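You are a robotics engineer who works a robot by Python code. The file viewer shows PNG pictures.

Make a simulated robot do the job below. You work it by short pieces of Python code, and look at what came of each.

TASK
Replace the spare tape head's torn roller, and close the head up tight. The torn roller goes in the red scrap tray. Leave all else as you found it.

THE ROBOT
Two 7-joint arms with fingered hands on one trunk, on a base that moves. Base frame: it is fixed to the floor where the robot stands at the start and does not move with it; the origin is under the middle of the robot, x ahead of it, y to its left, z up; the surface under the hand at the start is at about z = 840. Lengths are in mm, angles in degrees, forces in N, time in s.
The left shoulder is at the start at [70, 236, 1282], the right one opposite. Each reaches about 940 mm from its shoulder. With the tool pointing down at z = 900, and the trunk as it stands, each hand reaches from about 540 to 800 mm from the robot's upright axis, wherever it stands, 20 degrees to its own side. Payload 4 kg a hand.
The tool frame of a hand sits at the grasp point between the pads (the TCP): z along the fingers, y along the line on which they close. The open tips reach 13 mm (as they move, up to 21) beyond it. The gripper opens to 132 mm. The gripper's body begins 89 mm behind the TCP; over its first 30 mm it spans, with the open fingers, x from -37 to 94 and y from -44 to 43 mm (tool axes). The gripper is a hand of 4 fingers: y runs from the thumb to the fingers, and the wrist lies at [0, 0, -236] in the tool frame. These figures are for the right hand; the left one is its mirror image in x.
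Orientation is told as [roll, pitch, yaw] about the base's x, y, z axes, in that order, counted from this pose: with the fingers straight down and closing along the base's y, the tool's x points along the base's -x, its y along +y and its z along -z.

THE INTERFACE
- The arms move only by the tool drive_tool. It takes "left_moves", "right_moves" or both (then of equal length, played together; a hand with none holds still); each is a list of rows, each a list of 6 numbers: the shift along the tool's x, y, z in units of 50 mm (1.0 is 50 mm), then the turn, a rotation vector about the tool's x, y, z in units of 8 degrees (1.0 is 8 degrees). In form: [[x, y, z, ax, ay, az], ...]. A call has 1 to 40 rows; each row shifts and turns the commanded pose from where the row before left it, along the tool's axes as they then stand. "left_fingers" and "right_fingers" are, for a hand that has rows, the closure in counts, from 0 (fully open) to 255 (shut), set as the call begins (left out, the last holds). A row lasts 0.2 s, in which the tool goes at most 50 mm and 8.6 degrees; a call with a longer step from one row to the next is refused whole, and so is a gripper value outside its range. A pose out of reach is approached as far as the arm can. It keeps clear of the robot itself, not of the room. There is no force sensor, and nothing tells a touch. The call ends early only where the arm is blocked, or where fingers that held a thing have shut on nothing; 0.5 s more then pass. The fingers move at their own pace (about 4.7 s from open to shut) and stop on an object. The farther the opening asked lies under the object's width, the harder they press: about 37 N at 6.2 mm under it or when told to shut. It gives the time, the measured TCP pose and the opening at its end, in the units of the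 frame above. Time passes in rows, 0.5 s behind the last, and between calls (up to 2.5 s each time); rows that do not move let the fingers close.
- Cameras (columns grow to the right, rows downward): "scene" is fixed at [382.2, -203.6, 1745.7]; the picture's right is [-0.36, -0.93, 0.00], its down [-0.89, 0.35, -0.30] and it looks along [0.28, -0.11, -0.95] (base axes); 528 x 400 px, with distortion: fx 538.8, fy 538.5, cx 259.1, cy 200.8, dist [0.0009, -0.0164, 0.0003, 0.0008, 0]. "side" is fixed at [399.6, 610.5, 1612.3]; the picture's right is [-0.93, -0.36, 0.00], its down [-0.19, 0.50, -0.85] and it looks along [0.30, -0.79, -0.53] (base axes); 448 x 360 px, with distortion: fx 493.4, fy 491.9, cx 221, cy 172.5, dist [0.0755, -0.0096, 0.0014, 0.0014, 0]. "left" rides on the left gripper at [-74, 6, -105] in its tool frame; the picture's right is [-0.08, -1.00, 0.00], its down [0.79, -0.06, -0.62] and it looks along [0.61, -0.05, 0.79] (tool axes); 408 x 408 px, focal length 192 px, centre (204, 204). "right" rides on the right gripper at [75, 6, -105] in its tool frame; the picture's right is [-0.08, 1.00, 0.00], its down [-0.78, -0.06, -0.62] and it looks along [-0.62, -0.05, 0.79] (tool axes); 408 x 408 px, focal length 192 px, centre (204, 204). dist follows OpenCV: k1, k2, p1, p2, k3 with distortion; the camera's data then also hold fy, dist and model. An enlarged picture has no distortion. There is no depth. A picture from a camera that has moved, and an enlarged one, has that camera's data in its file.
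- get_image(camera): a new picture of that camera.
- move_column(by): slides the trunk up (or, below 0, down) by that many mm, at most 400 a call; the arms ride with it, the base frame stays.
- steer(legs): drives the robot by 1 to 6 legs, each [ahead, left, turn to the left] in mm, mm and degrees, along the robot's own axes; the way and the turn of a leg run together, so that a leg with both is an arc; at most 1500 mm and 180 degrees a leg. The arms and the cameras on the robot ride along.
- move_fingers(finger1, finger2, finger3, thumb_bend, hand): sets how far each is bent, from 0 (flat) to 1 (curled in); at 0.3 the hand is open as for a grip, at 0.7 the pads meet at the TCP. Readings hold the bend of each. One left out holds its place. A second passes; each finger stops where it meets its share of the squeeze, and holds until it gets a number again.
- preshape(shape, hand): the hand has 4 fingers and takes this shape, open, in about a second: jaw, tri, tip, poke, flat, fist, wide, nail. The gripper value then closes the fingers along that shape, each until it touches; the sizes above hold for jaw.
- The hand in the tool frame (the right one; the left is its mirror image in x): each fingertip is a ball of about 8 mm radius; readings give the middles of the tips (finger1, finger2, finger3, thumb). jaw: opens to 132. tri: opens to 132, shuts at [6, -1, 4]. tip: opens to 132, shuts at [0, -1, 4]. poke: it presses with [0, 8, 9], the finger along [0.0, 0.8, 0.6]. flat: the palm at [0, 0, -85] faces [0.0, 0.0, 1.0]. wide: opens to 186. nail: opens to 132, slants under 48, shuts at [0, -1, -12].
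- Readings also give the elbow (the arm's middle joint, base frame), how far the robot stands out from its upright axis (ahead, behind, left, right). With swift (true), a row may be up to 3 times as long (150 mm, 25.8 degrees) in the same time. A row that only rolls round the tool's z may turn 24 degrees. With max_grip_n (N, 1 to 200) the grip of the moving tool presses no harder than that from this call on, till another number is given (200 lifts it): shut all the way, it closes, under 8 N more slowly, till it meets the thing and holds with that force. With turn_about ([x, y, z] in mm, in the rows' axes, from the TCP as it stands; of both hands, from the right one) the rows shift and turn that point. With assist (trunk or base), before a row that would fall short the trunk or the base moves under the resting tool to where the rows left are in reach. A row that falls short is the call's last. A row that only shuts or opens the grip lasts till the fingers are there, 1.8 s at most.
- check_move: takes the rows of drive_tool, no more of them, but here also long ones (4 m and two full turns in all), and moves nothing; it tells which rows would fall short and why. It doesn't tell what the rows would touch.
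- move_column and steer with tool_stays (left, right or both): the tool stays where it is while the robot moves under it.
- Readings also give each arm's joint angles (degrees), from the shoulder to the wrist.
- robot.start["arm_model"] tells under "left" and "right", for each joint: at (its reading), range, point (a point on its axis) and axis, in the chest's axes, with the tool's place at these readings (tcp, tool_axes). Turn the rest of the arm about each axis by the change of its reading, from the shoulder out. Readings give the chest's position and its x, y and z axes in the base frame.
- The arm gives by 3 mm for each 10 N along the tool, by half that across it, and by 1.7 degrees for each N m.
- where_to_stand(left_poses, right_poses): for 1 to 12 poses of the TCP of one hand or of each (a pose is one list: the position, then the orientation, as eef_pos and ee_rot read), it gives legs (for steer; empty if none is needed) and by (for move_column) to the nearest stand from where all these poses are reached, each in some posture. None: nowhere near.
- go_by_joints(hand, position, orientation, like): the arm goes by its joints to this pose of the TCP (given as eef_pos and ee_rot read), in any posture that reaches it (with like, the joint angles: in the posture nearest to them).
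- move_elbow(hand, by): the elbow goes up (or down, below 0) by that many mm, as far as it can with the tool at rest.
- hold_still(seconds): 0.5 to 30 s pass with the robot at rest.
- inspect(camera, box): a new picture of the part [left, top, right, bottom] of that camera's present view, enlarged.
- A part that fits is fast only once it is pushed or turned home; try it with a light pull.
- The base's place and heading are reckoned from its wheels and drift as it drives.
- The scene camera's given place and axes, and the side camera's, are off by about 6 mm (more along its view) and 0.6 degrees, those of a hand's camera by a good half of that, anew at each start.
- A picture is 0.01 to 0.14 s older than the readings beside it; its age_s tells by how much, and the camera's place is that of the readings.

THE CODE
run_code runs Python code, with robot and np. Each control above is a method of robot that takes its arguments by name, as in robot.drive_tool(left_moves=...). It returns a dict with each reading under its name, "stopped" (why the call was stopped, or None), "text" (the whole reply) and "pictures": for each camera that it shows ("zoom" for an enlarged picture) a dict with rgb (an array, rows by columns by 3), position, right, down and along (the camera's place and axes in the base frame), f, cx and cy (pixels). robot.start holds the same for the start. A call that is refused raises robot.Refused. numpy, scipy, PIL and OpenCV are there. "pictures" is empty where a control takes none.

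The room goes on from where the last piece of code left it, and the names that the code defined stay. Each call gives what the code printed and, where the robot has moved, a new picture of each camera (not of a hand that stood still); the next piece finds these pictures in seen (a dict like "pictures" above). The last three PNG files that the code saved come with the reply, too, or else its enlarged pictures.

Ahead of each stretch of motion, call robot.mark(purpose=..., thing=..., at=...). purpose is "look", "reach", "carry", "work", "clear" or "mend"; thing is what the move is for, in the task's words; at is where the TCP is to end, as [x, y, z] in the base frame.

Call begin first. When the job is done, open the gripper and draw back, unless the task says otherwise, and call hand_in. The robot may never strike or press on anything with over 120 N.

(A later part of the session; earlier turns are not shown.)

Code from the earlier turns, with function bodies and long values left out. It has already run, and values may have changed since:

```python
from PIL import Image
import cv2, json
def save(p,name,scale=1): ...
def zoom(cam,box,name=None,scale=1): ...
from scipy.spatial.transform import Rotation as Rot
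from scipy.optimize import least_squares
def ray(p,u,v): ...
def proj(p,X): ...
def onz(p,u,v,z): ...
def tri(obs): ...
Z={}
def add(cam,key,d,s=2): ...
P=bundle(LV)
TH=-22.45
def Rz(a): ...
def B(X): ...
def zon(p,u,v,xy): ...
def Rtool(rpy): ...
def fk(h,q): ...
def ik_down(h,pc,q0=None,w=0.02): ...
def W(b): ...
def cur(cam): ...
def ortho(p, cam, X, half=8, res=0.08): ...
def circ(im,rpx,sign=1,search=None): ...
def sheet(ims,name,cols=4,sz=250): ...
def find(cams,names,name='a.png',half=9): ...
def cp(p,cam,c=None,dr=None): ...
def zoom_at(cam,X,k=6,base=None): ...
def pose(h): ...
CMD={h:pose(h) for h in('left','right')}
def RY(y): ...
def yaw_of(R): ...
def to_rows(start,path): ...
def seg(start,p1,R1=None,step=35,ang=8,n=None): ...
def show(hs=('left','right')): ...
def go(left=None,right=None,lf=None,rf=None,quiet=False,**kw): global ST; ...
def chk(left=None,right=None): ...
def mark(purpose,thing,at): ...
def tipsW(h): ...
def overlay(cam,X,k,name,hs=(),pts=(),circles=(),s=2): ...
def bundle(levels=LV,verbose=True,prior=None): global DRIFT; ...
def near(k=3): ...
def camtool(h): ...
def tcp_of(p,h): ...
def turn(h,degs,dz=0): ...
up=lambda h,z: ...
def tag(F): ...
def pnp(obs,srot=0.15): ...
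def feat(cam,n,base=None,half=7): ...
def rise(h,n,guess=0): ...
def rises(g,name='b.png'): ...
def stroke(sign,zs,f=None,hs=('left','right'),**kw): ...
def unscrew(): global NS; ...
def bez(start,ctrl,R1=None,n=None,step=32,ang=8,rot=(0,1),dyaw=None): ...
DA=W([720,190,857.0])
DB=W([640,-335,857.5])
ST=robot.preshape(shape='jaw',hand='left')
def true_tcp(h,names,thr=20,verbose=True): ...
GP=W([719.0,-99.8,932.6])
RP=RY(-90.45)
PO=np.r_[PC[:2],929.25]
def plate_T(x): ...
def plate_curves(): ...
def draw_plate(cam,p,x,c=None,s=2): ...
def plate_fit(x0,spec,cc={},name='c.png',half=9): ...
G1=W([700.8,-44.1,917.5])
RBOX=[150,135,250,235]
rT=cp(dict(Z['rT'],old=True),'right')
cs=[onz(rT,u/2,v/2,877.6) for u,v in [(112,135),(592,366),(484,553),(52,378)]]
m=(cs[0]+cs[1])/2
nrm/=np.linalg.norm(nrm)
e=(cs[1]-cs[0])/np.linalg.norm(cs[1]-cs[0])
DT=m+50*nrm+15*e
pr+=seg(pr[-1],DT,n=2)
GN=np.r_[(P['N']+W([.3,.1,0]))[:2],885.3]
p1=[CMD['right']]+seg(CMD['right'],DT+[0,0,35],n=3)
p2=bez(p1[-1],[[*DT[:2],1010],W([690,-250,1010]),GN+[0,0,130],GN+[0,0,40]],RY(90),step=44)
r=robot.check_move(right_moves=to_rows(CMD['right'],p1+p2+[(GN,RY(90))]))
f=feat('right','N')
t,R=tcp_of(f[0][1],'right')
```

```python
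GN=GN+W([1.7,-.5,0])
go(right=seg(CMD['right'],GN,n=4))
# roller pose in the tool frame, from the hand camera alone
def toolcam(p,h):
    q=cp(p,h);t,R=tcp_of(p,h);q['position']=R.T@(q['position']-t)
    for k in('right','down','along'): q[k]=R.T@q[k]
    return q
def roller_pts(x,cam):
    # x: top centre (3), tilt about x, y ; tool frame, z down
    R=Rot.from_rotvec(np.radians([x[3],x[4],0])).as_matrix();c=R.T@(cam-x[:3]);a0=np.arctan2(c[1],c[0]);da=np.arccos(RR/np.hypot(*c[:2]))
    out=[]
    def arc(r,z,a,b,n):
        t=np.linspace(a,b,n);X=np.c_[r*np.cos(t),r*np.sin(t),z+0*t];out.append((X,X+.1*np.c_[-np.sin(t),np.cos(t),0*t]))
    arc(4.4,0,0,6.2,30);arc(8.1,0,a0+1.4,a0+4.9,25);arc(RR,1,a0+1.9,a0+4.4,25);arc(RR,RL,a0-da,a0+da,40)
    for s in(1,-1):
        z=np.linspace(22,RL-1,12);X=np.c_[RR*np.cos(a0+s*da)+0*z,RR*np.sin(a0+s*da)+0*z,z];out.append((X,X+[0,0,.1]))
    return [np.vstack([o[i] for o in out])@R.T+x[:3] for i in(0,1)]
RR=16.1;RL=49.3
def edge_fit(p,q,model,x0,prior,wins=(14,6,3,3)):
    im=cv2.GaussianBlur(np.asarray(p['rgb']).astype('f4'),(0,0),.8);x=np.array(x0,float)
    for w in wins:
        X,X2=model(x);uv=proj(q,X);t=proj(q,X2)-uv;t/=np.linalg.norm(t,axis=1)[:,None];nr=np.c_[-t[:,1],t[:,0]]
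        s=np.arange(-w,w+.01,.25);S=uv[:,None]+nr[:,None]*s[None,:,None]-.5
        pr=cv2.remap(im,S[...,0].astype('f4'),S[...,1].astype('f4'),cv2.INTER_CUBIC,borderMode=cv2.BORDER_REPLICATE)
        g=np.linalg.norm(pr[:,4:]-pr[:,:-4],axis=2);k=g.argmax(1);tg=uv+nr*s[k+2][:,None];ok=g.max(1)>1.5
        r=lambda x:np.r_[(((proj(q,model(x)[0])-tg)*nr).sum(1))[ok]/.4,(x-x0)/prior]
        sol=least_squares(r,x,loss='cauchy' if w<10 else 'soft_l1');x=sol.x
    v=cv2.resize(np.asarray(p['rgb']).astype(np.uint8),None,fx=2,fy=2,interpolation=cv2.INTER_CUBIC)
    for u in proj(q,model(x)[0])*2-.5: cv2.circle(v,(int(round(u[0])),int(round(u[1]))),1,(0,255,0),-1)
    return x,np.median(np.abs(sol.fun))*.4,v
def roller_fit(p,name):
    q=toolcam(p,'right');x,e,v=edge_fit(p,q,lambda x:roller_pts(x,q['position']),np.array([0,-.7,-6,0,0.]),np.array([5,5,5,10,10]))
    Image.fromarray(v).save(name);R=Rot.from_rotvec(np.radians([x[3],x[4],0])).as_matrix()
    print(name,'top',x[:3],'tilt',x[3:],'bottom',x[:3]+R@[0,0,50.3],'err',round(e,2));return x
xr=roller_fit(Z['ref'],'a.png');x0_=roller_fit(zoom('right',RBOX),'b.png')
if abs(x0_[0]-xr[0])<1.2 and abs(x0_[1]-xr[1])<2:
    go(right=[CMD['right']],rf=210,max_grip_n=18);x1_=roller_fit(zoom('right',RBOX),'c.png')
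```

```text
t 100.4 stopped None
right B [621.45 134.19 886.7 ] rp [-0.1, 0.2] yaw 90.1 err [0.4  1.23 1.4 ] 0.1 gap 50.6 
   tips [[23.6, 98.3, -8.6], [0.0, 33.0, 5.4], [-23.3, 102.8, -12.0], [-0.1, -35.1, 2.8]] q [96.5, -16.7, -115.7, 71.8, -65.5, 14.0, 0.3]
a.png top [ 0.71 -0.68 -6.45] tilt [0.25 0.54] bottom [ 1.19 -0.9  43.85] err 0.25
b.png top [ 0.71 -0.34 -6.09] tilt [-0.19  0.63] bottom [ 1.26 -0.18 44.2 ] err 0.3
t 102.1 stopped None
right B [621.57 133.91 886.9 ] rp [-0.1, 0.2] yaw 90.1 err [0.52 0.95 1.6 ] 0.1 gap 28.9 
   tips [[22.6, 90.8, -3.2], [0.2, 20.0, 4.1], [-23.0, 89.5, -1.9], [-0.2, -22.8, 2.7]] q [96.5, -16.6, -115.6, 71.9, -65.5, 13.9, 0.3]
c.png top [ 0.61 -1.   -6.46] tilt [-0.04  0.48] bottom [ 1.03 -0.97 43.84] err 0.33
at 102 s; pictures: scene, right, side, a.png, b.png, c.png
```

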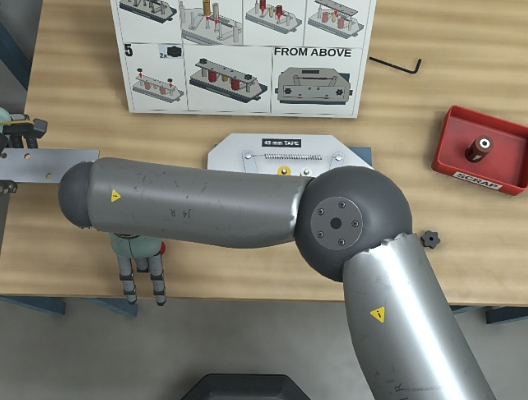

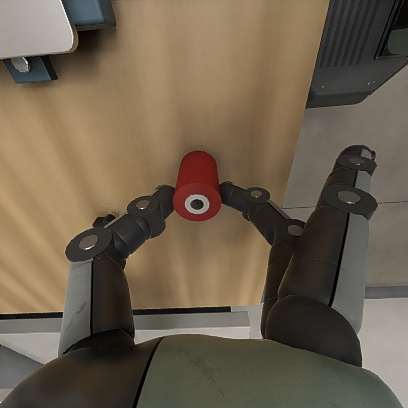

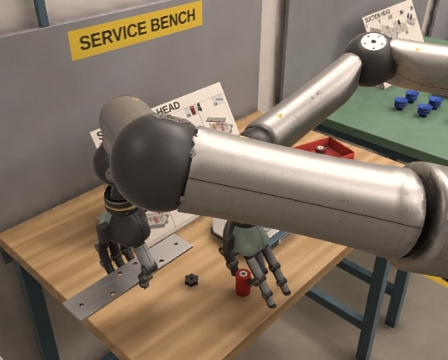

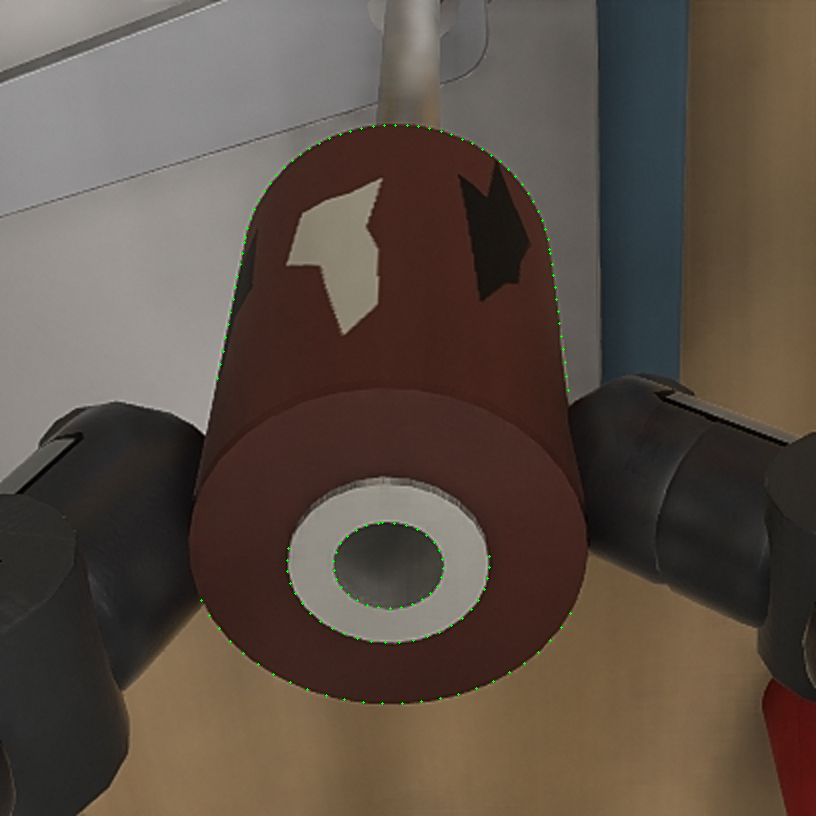

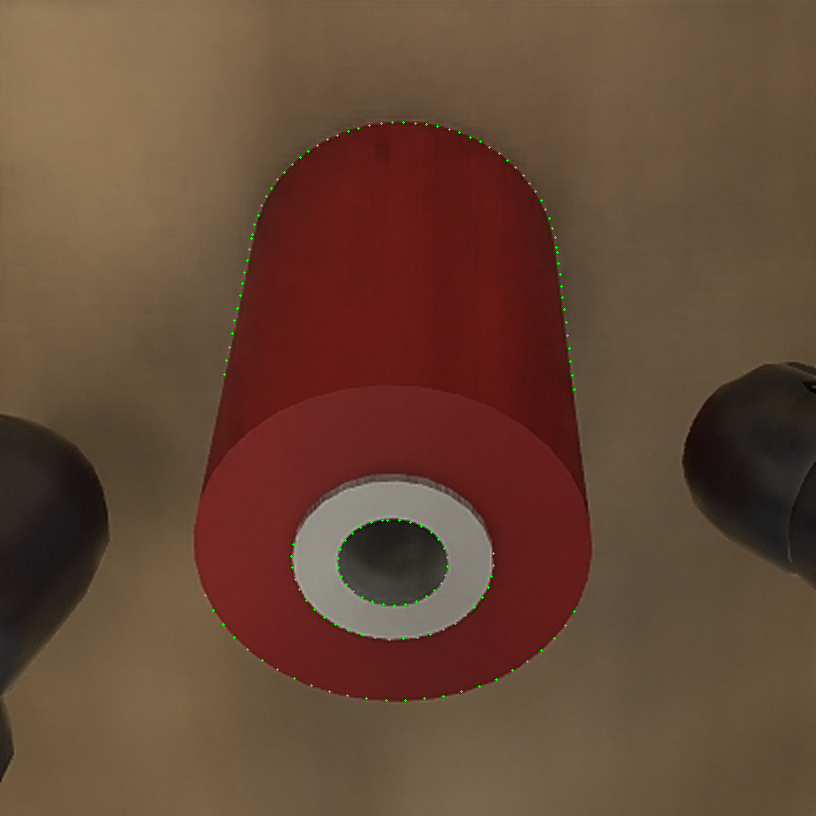

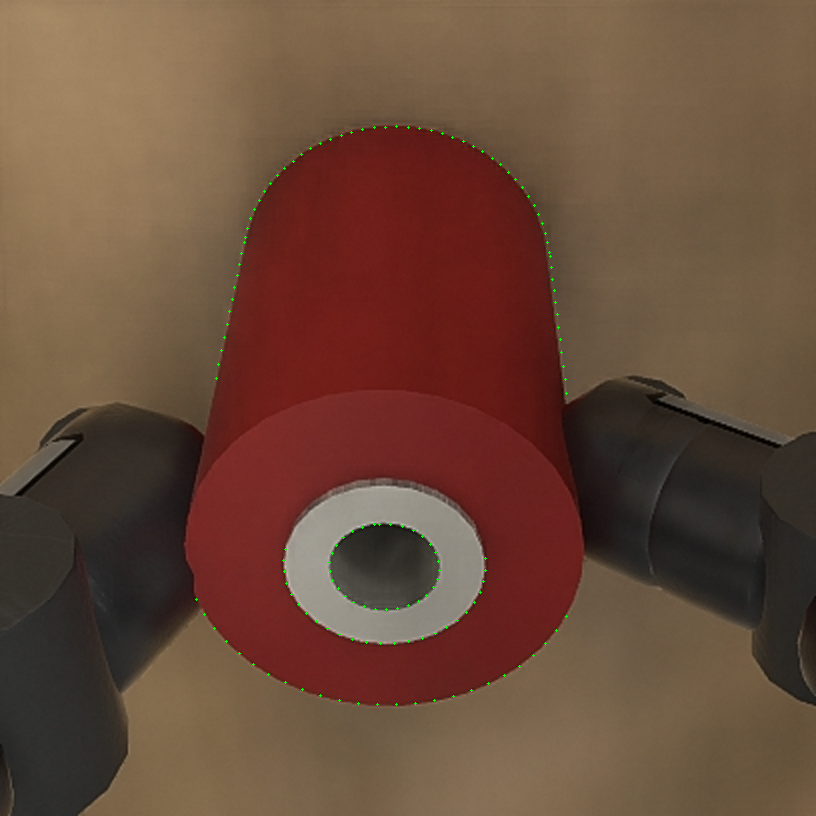

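```python
H1=np.r_[G1[:2],980.]
pr=bez(CMD['right'],[GN+[0,0,120],GN+[0,0,150],H1+[0,0,55],H1+[0,0,35],H1],RY(90),step=30)
print([B(p).round(0).tolist() for p,_ in pr])
mark('carry','new roller',G1);go(right=pr)
def lineup():
    t,R,c=true_tcp('right',['S3','S4'],thr=20);x=roller_fit(zoom('right',RBOX),'a.png')
    Rr=Rot.from_rotvec(np.radians([x[3],x[4],0])).as_matrix();bot=t+R@(x[:3]+Rr@[0,0,50.3]);top=t+R@x[:3]
    print('bottom-S1',B(bot-P['S1']),'top-S1',B(top-P['S1']));return bot,top
bot,top=lineup();overlay('right',P['S1'],2,'b.png');
```

```text
[[621.0, 133.0, 900.0], [621.0, 132.0, 928.0], [623.0, 128.0, 956.0], [628.0, 118.0, 982.0], [636.0, 100.0, 1002.0], [646.0, 76.0, 1014.0], [658.0, 51.0, 1020.0], [670.0, 25.0, 1022.0], [681.0, -0.0, 1020.0], [692.0, -26.0, 1014.0], [700.0, -43.0, 994.0], [701.0, -44.0, 980.0]]
t 104.9 stopped None
right B [699.55 -43.56 979.4 ] rp [0.0, 0.2] yaw 90.0 err [-1.25  0.54 -0.6 ] 0.0 gap 28.7 
   tips [[23.3, 83.2, 2.3], [0.2, 20.0, 4.1], [-23.2, 82.7, 1.5], [-0.2, -22.8, 2.7]] q [109.8, 8.9, -117.6, 87.5, -66.4, 20.3, -11.8]
right [('S3', [1.3, -1.2], 68), ('S4', [1.3, -1.1], 95)] 
  true [697.66 -43.68 978.18] true-cmd [-3.14  0.42 -1.82] yaw 90.03
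a.png top [ 0.5  -1.11 -6.25] tilt [-0.41  0.61] bottom [ 1.04 -0.75 44.05] err 0.3
bottom-S1 [-1.91 -0.66  4.76] top-S1 [-1.7   0.04 55.05]
at 105 s; pictures: scene, right, side, a.png, b.png
```

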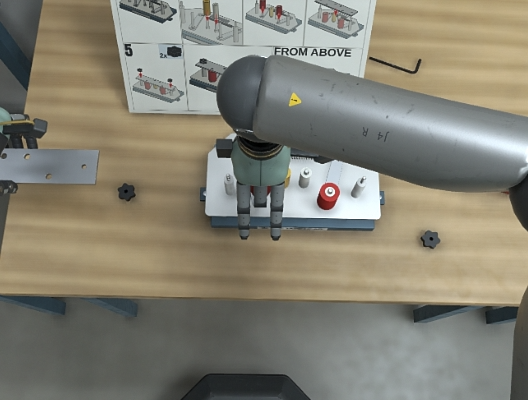

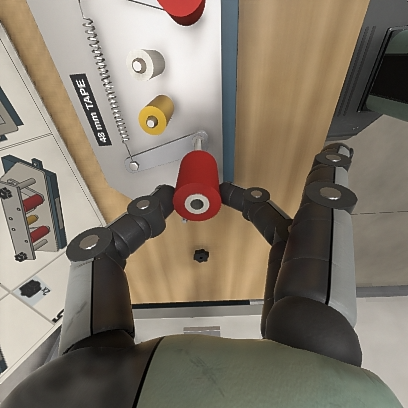

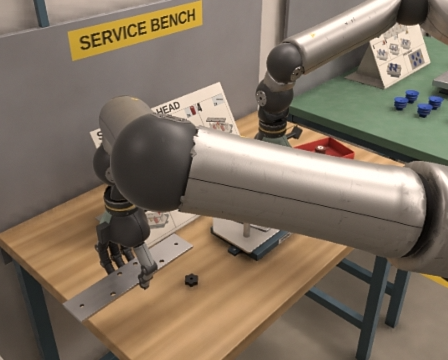

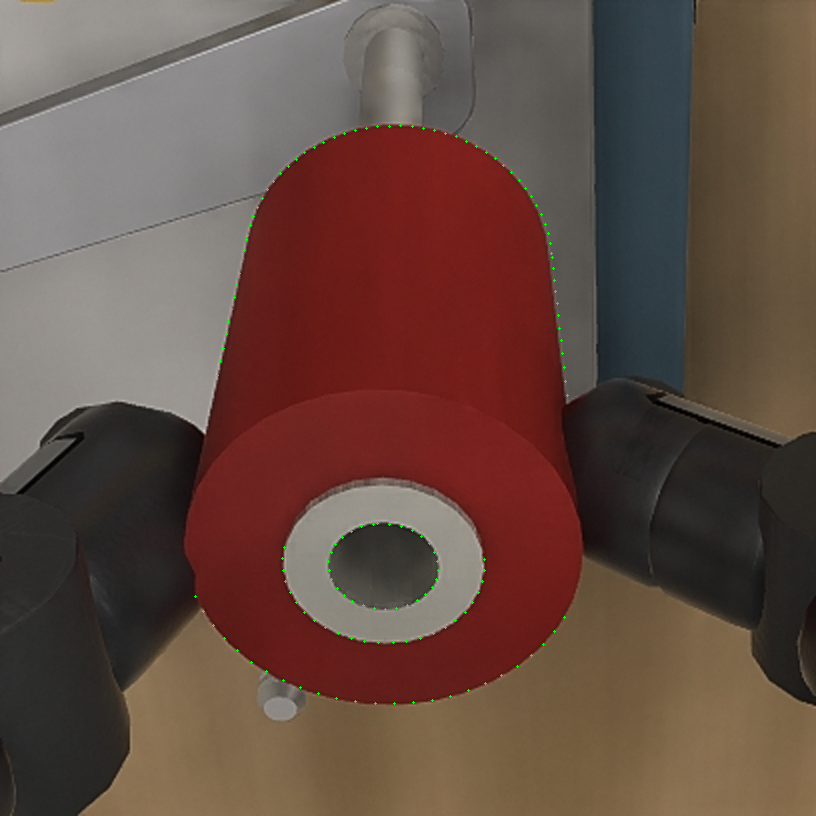

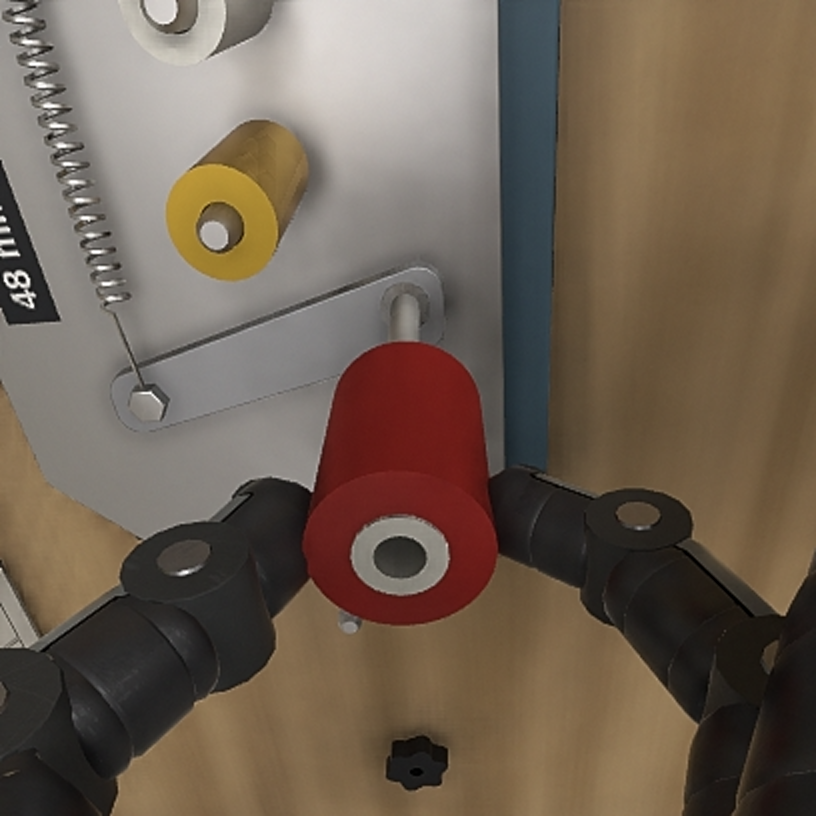

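```python
go(right=seg(CMD['right'],CMD['right'][0]+W([1.8,.3,-3]),n=2));bot,top=lineup()
e=(bot-P['S1'])[:2]
if np.linalg.norm(e)<1.0:
    go(right=seg(CMD['right'],CMD['right'][0]+np.r_[-e*.5,-12],n=4));bot,top=lineup()
```

```text
t 105.6 stopped None
right B [701.79 -44.8  977.3 ] rp [-0.1, 0.2] yaw 90.1 err [-0.81 -1.    0.3 ] 0.1 gap 28.7 
   tips [[23.3, 83.2, 2.3], [0.2, 20.0, 4.1], [-23.2, 82.7, 1.5], [-0.2, -22.8, 2.7]] q [109.5, 8.6, -117.9, 86.8, -66.2, 20.3, -12.2]
right [('S3', [1.9, 0.2], 68), ('S4', [1.9, 0.3], 97)] 
  true [700.2  -43.59 975.71] true-cmd [-2.4   0.21 -1.29] yaw 90.09
a.png top [ 0.48 -1.11 -6.22] tilt [-0.45  0.62] bottom [ 1.02 -0.72 44.08] err 0.29
bottom-S1 [ 0.6  -0.53  2.26] top-S1 [ 0.84  0.14 52.55]
t 106.9 stopped None
right B [700.62 -43.01 966.4 ] rp [0.0, 0.2] yaw 90.0 err [-1.68  0.53  1.4 ] 0.0 gap 28.7 
   tips [[23.3, 83.2, 2.3], [0.2, 20.0, 4.1], [-23.2, 82.7, 1.5], [-0.2, -22.8, 2.7]] q [108.3, 8.5, -118.4, 86.4, -65.6, 19.3, -12.3]
right [('S3', [1.2, -0.5], 57), ('S4', [1.2, -1.0], 92)] 
  true [700.27 -43.71 963.64] true-cmd [-2.03 -0.17 -1.36] yaw 90.1
a.png top [ 0.5  -1.11 -6.22] tilt [-0.89  0.42] bottom [ 0.86 -0.33 44.07] err 0.33
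bottom-S1 [ 0.34 -0.55 -9.8 ] top-S1 [ 0.89  0.02 40.49]
at 107 s; pictures: scene, right, side, a.png
```

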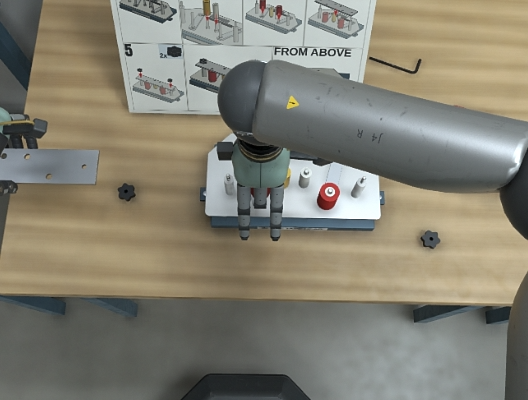

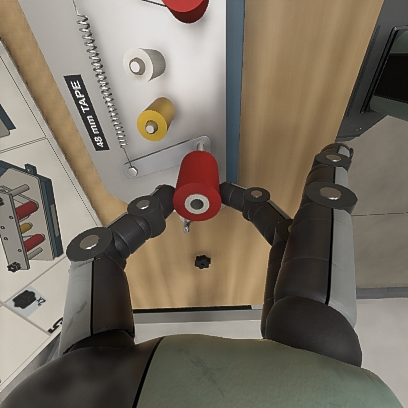

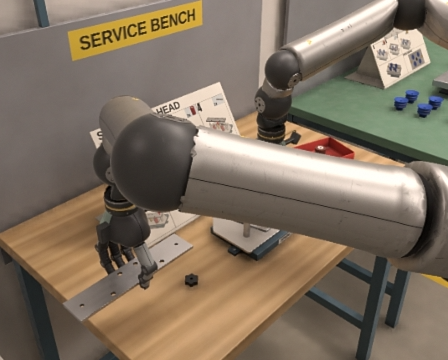

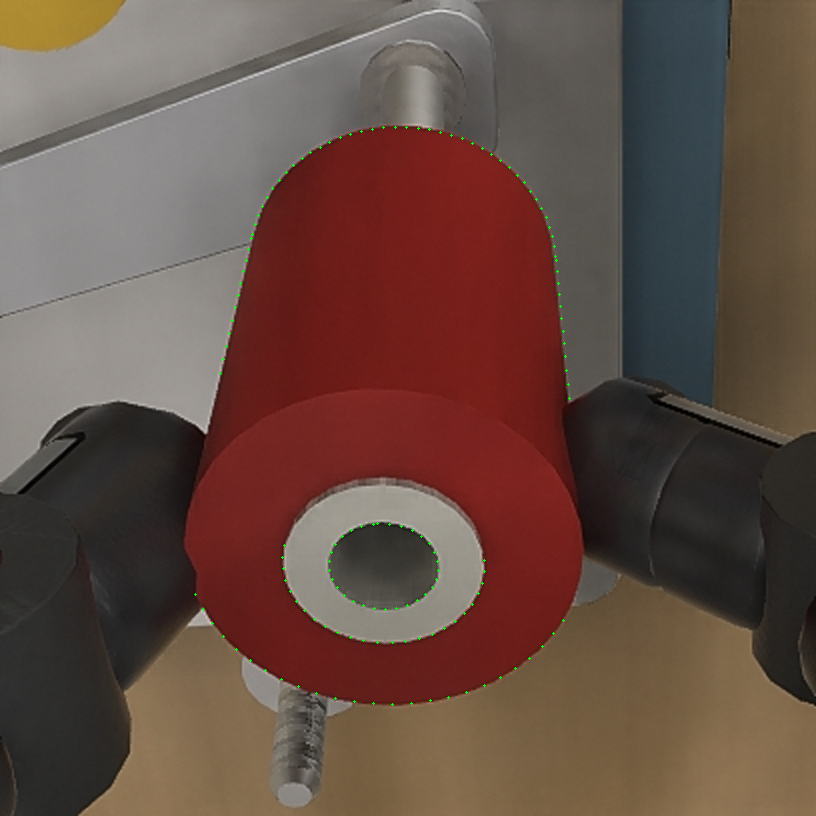

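```python
p=CMD['right'][0]+W([-.9,0,0])
s1=seg(CMD['right'],np.r_[p[:2],950],n=2);s1+=seg(s1[-1],np.r_[p[:2],920],n=4);s1+=seg(s1[-1],np.r_[p[:2],915.8],n=2)
go(right=s1);bot,top=lineup()
```

```text
t 108.8 stopped None
right B [700.54 -43.58 917.7 ] rp [-0.1, 0.2] yaw 90.1 err [-0.86 -0.05  1.9 ] 0.1 gap 28.4 
   tips [[23.3, 83.2, 2.3], [0.2, 20.0, 4.1], [-23.2, 82.7, 1.5], [-0.2, -22.8, 2.7]] q [103.2, 7.4, -120.3, 84.3, -62.8, 15.4, -12.7]
right [('S3', [0.1, -1.3], 33), ('S4', [0.1, -1.2], 64)] 
  true [700.19 -43.18 915.92] true-cmd [-1.21  0.35  0.12] yaw 90.0
a.png top [ 0.45 -0.9  -6.25] tilt [-0.32  0.74] bottom [ 1.1  -0.62 44.05] err 0.51
bottom-S1 [  0.5   -0.19 -57.5 ] top-S1 [ 0.61  0.58 -7.21]
at 109 s; pictures: scene, right, side, a.png
```

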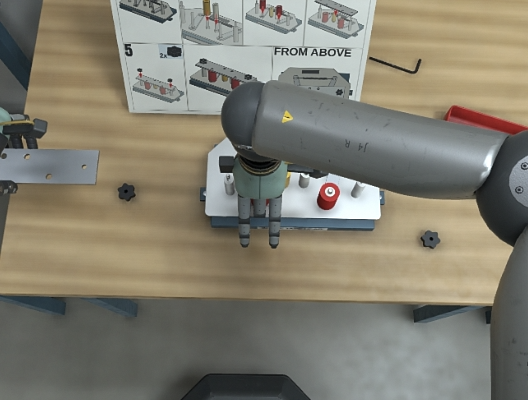

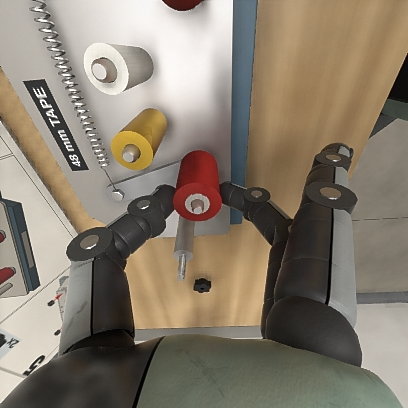

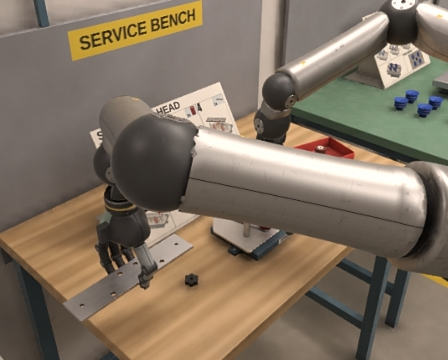

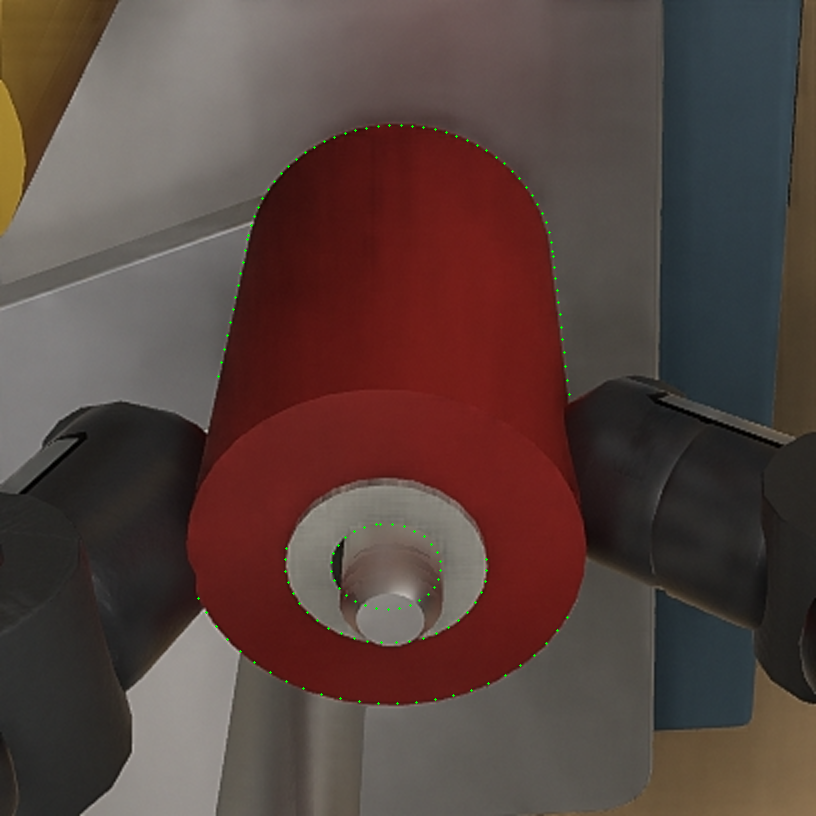

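```python
def knob_pts(x,up=1,lim=None):
    # x: top centre, tilt x, tilt y, spin (direction of a lobe)
    R=Rot.from_rotvec(np.radians([x[3],x[4],0])).as_matrix()@Rz(x[5]);t=np.linspace(0,2*np.pi,96,endpoint=False)
    f=lambda t:np.c_[(14+2*np.cos(6*t))*np.cos(t),(14+2*np.cos(6*t))*np.sin(t),0*t]*[.992,.992,1];t2=t[::3];g=lambda t:3.3*np.c_[np.cos(t),np.sin(t),0*t]
    return [np.vstack([f(t+d),g(t2+d)])@R.T+x[:3] for d in(0,.01)]
def knob_fit(p,q,X0,prior,spins=range(0,60,10)):
    best=None
    for s in spins:
        r=edge_fit(p,q,knob_pts,np.r_[X0,0,0,s],np.array(prior),wins=(10,6,3,3))
        if best is None or r[1]<best[1]: best=r
    return best
def bore(p,cam,X):
    im,pts=ortho(p,cam,X,9,.06);j,i,s=circ(im,3.3/.06,-1);return pts[i,j]
ims=[];KT={}
for k,h,D in(('dA','left',DA),('dB','right',DB)):
    X=bore(Z[k],h,np.r_[D[:2],854.8]);x,e,v=knob_fit(Z[k],cp(Z[k],h),X,[3,3,3,1,1,30]);ims.append(v);print(k,B(x[:3]),x[3:5],'lobe',(x[5]-TH)%60,e);KT[h]=x
    p=zoom_at('scene',X,6);X=bore(p,'scene',X);x,e,v=knob_fit(p,cp(p,'scene'),X,[3,3,.1,.3,.3,30]);ims.append(v[200:600,328:728]);print(' scene',B(x[:3]),x[3:5],'lobe',(x[5]-TH)%60,e)
sheet(ims,'a.png',2,450)
```

```text
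dA [718.33 191.75 850.3 ] [-1.86 -3.57] lobe 45.7224574895988 0.3081017692238594
 scene [717.08 190.09 854.81] [ 0.02 -0.26] lobe 12.551293453799223 0.2487082661903741
dB [ 640.84 -336.4   855.74] [ 0.95 -0.13] lobe 0.18726256912553652 0.22793516454849905
 scene [ 640.62 -336.21  854.81] [-0.89 -0.04] lobe 16.197038323385122 0.2665687393212717
at 109 s; pictures: a.png
```

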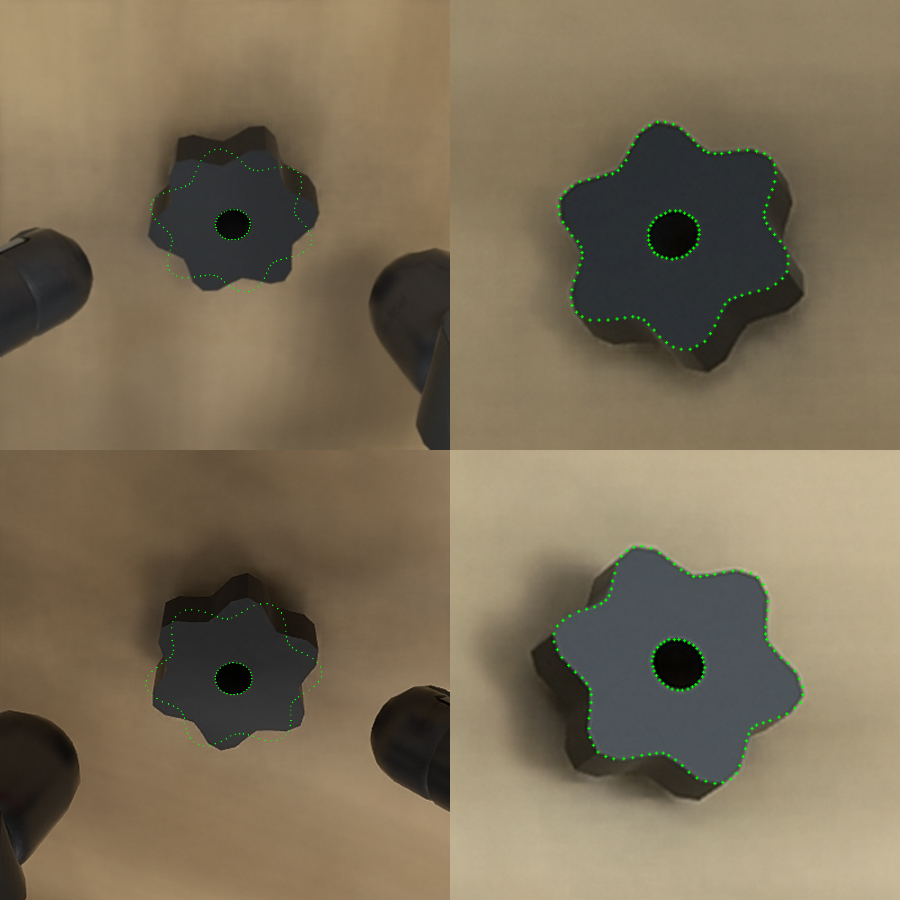

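```python
KT=dict(left=W([717.08,190.09,854.8]),right=W([640.62,-336.21,854.8]));KY=dict(left=252.55,right=196.2)
p1=[CMD['right']]+seg(CMD['right'],CMD['right'][0]+[0,0,50],n=3)
mark('clear','new roller',p1[-1][0]);go(right=p1,rf=163)
HB=np.r_[(KT['right']+W([.6,.6,0]))[:2],885.]
pr=bez(CMD['right'],[CMD['right'][0]+[0,0,40],W([650,-260,1030]),HB+[0,0,130],HB],RY(KY['right']),n=15,dyaw=106.2)
HP=GP+W([-.8,.4,24])
pl=[CMD['left']]*3+bez(CMD['left'],[W([720,100,985]),HP+[0,0,30],HP],RP,n=15)
print([B(p).round(0).tolist() for p,_ in pr]);print([B(p).round(0).tolist() for p,_ in pl])
r=robot.check_move(left_moves=to_rows(CMD['left'],pl),right_moves=to_rows(CMD['right'],pr+[pr[-1]]*3));print(r['text'])
assert 'every row is in reach' in r['text']
mark('carry','cover plate of the tape head',GP);go(left=pl,right=pr)
x=plate_fit([0,0,25,0,0,0],dict(side=['KA','KB','S1','S3','S4'],scene=['KA','KB','S1','S2']))
Image.fromarray(draw_plate('side',zoom_at('side',PO+[0,0,20],4),x)).save('a.png');Image.fromarray(draw_plate('scene',zoom_at('scene',PO,2.8),x)).save('b.png')
```

```text
t 111.2 stopped None
right B [701.23 -44.49 964.4 ] rp [-0.1, 0.1] yaw 90.1 err [-0.17 -0.95 -1.4 ] 0.1 gap 49.3 
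   tips [[23.0, 102.3, -12.0], [0.3, 31.8, 4.9], [-22.8, 101.5, -12.1], [0.8, -33.0, 3.1]] q [107.7, 8.7, -117.6, 86.2, -66.3, 18.7, -12.7]
[[700.0, -50.0, 977.0], [694.0, -74.0, 990.0], [688.0, -100.0, 997.0], [683.0, -126.0, 1002.0], [677.0, -153.0, 1006.0], [671.0, -180.0, 1008.0], [665.0, -207.0, 1008.0], [660.0, -234.0, 1005.0], [654.0, -260.0, 1000.0], [650.0, -285.0, 990.0], [646.0, -307.0, 974.0], [643.0, -323.0, 952.0], [642.0, -332.0, 926.0], [641.0, -335.0, 899.0], [641.0, -336.0, 885.0]]
[[720.0, 335.0, 975.0], [720.0, 335.0, 975.0], [720.0, 335.0, 975.0], [720.0, 319.0, 976.0], [720.0, 288.0, 977.0], [720.0, 256.0, 978.0], [720.0, 225.0, 979.0], [720.0, 193.0, 980.0], [720.0, 162.0, 981.0], [720.0, 130.0, 981.0], [719.0, 99.0, 981.0], [719.0, 67.0, 981.0], [719.0, 36.0, 981.0], [719.0, 4.0, 980.0], [719.0, -27.0, 978.0], [719.0, -58.0, 975.0], [718.0, -89.0, 967.0], [718.0, -99.0, 957.0]]
every row is in reach
left fingertips at the last pose, as now bent (base frame): [[646.0, -400.0, 950.0], [655.0, -378.0, 950.0], [664.0, -357.0, 950.0], [593.0, -352.0, 951.0]]
right fingertips at the last pose, as now bent (base frame): [[476.0, -659.0, 897.0], [460.0, -586.0, 880.0], [430.0, -654.0, 897.0], [468.0, -521.0, 882.0]]
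t 115.9 stopped None
left B [717.31 -99.63 954.9 ] rp [0.0, 0.0] yaw -90.4 err [-0.89 -0.23 -1.7 ] 0.0 gap 49.7 
   tips [[-23.2, 31.9, 5.0], [0.2, 31.5, 5.6], [23.5, 31.6, 4.6], [0.5, -37.1, 3.5]] q [101.1, -10.4, -113.9, 61.0, -72.0, 21.8, 162.2]
right B [ 639.25 -335.73  885.  ] rp [-0.2, -0.1] yaw -164.0 err [-1.97 -0.12  0.  ] -0.2 gap 49.3 
   tips [[23.0, 102.3, -12.0], [0.3, 31.8, 4.9], [-22.8, 101.5, -12.1], [0.8, -33.0, 3.1]] q [105.8, 51.1, -128.0, 105.4, -62.8, 2.9, -144.3]
plate [ahead,left,up, rot ahead,left,up] [-0.76  0.06 23.58 -0.24  0.34  0.05] res [0.5 0.5 0.8 2.2 0.5 2.2 0.4 0.  0.6]
at 116 s; pictures: scene, right, left, side, c.png, a.png, b.png
```

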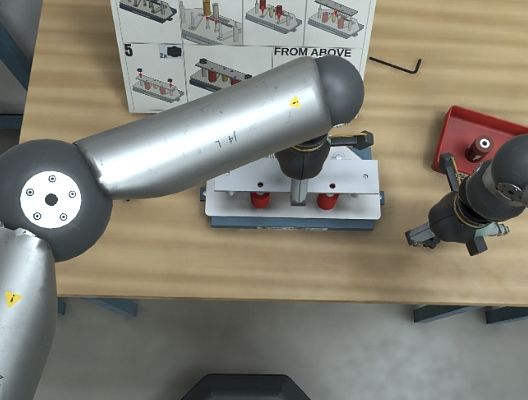

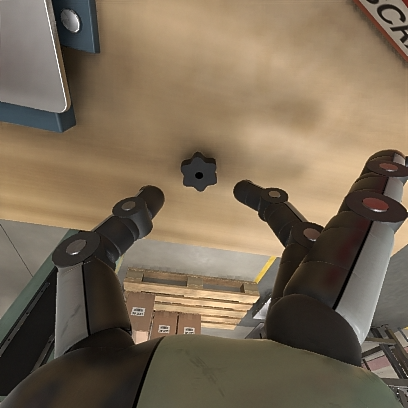

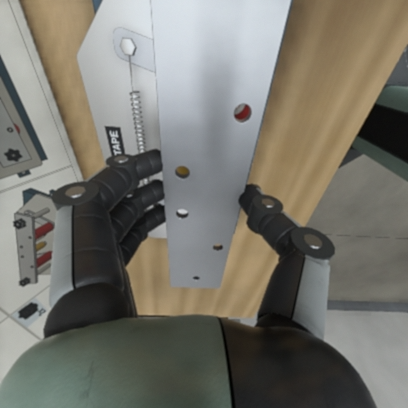

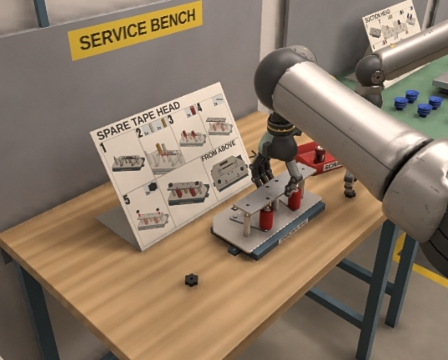

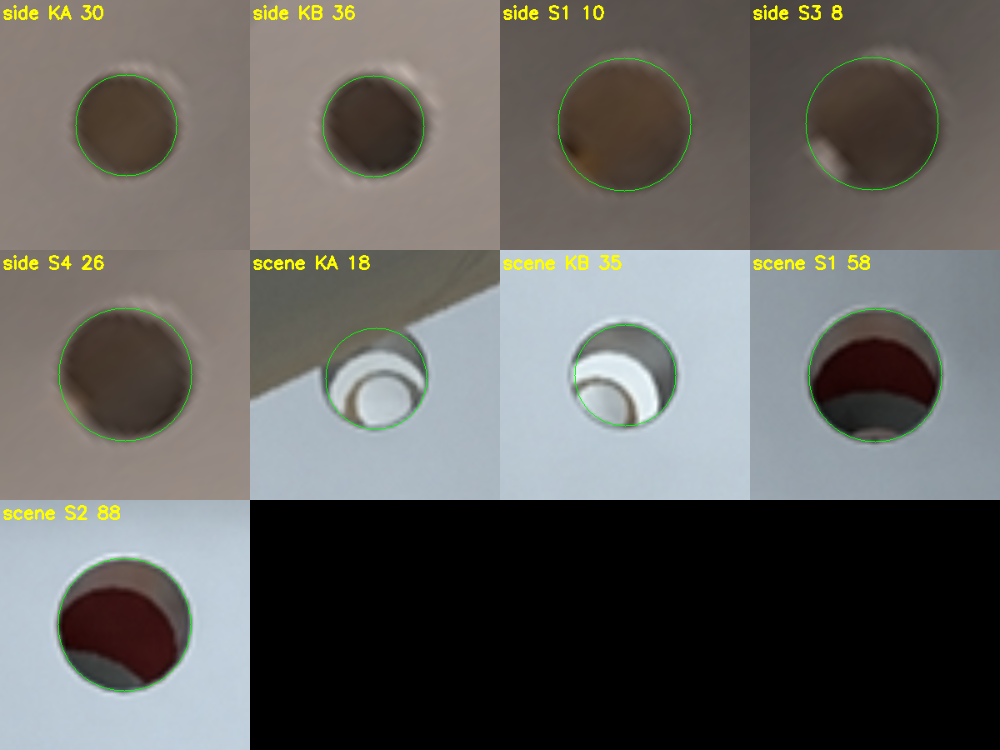

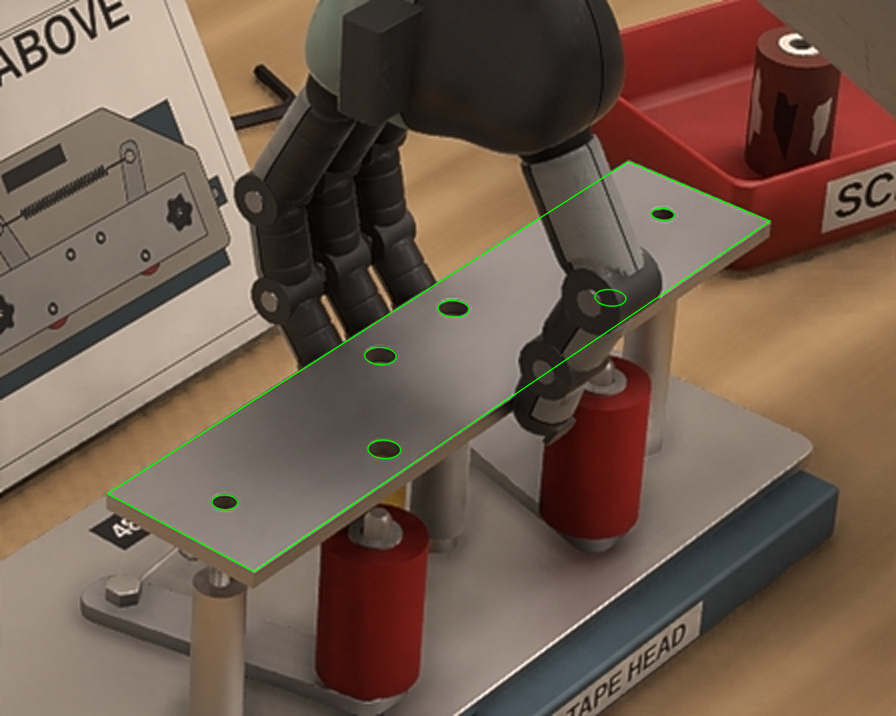

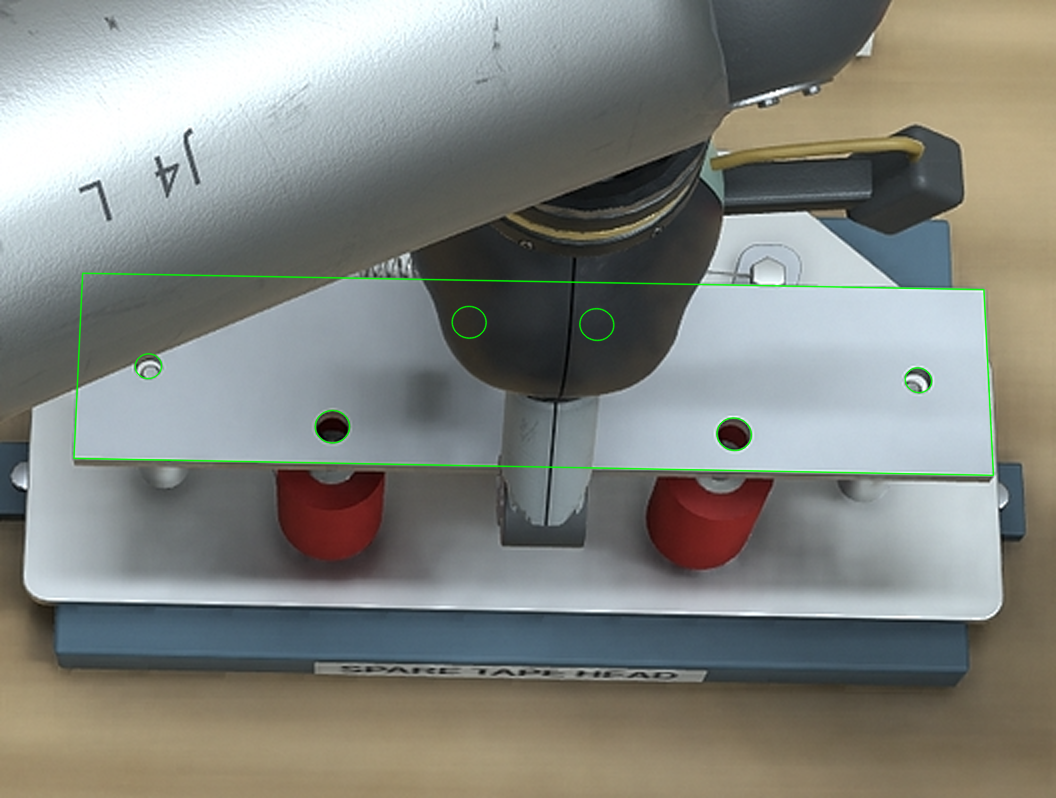

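```python
s1=seg(CMD['left'],CMD['left'][0]+W([.6,0,-2]),n=1);s1+=seg(s1[-1],s1[-1][0]+[0,0,-11],n=4)
go(left=s1)
x=plate_fit([0,0,10.6,0,0,0],dict(side=['S1','S3','S4'],scene=['S1','S2']))
if abs(x[2]-10.6)<1.8 and abs(x[3])<.8:
    go(left=seg(CMD['left'],CMD['left'][0]+W([-.5*x[0],-.5*x[1],-x[2]-.8]),n=4))
    x=plate_fit([0,0,0,0,0,0],dict(side=['S1','S3','S4'],scene=['S1','S2']))
Image.fromarray(draw_plate('side',zoom_at('side',PO,4),np.zeros(6))).save('a.png');save(zoom('left',[150,90,270,300]),'b.png',2)
```

```text
t 117.2 stopped None
left B [ 719.19 -100.26  942.  ] rp [0.0, 0.0] yaw -90.4 err [ 0.39 -0.86 -1.6 ] 0.0 gap 49.6 
   tips [[-23.2, 31.9, 5.0], [0.2, 31.5, 5.6], [23.5, 31.6, 4.6], [0.5, -37.1, 3.5]] q [99.7, -10.9, -114.6, 60.0, -71.3, 21.1, 161.8]
plate [ahead,left,up, rot ahead,left,up] [-0.31 -0.73 11.05 -0.11  0.13  0.03] res [0.5 0.5 0.2 0.3 0.1]
t 118.3 stopped None
left B [719.35 -98.03 930.5 ] rp [0.0, 0.0] yaw -90.4 err [ 0.4   1.01 -1.25] 0.0 gap 49.6 
   tips [[-23.2, 31.9, 5.0], [0.2, 31.5, 5.6], [23.5, 31.6, 4.6], [0.5, -37.1, 3.5]] q [98.5, -10.9, -114.9, 59.7, -70.6, 20.3, 161.7]
plate [ahead,left,up, rot ahead,left,up] [-0.66  0.08 -0.17 -0.13  0.1   0.01] res [0.2 1.  0.5 0.4 0.3]
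at 118 s; pictures: scene, left, side, c.png, a.png, b.png
```

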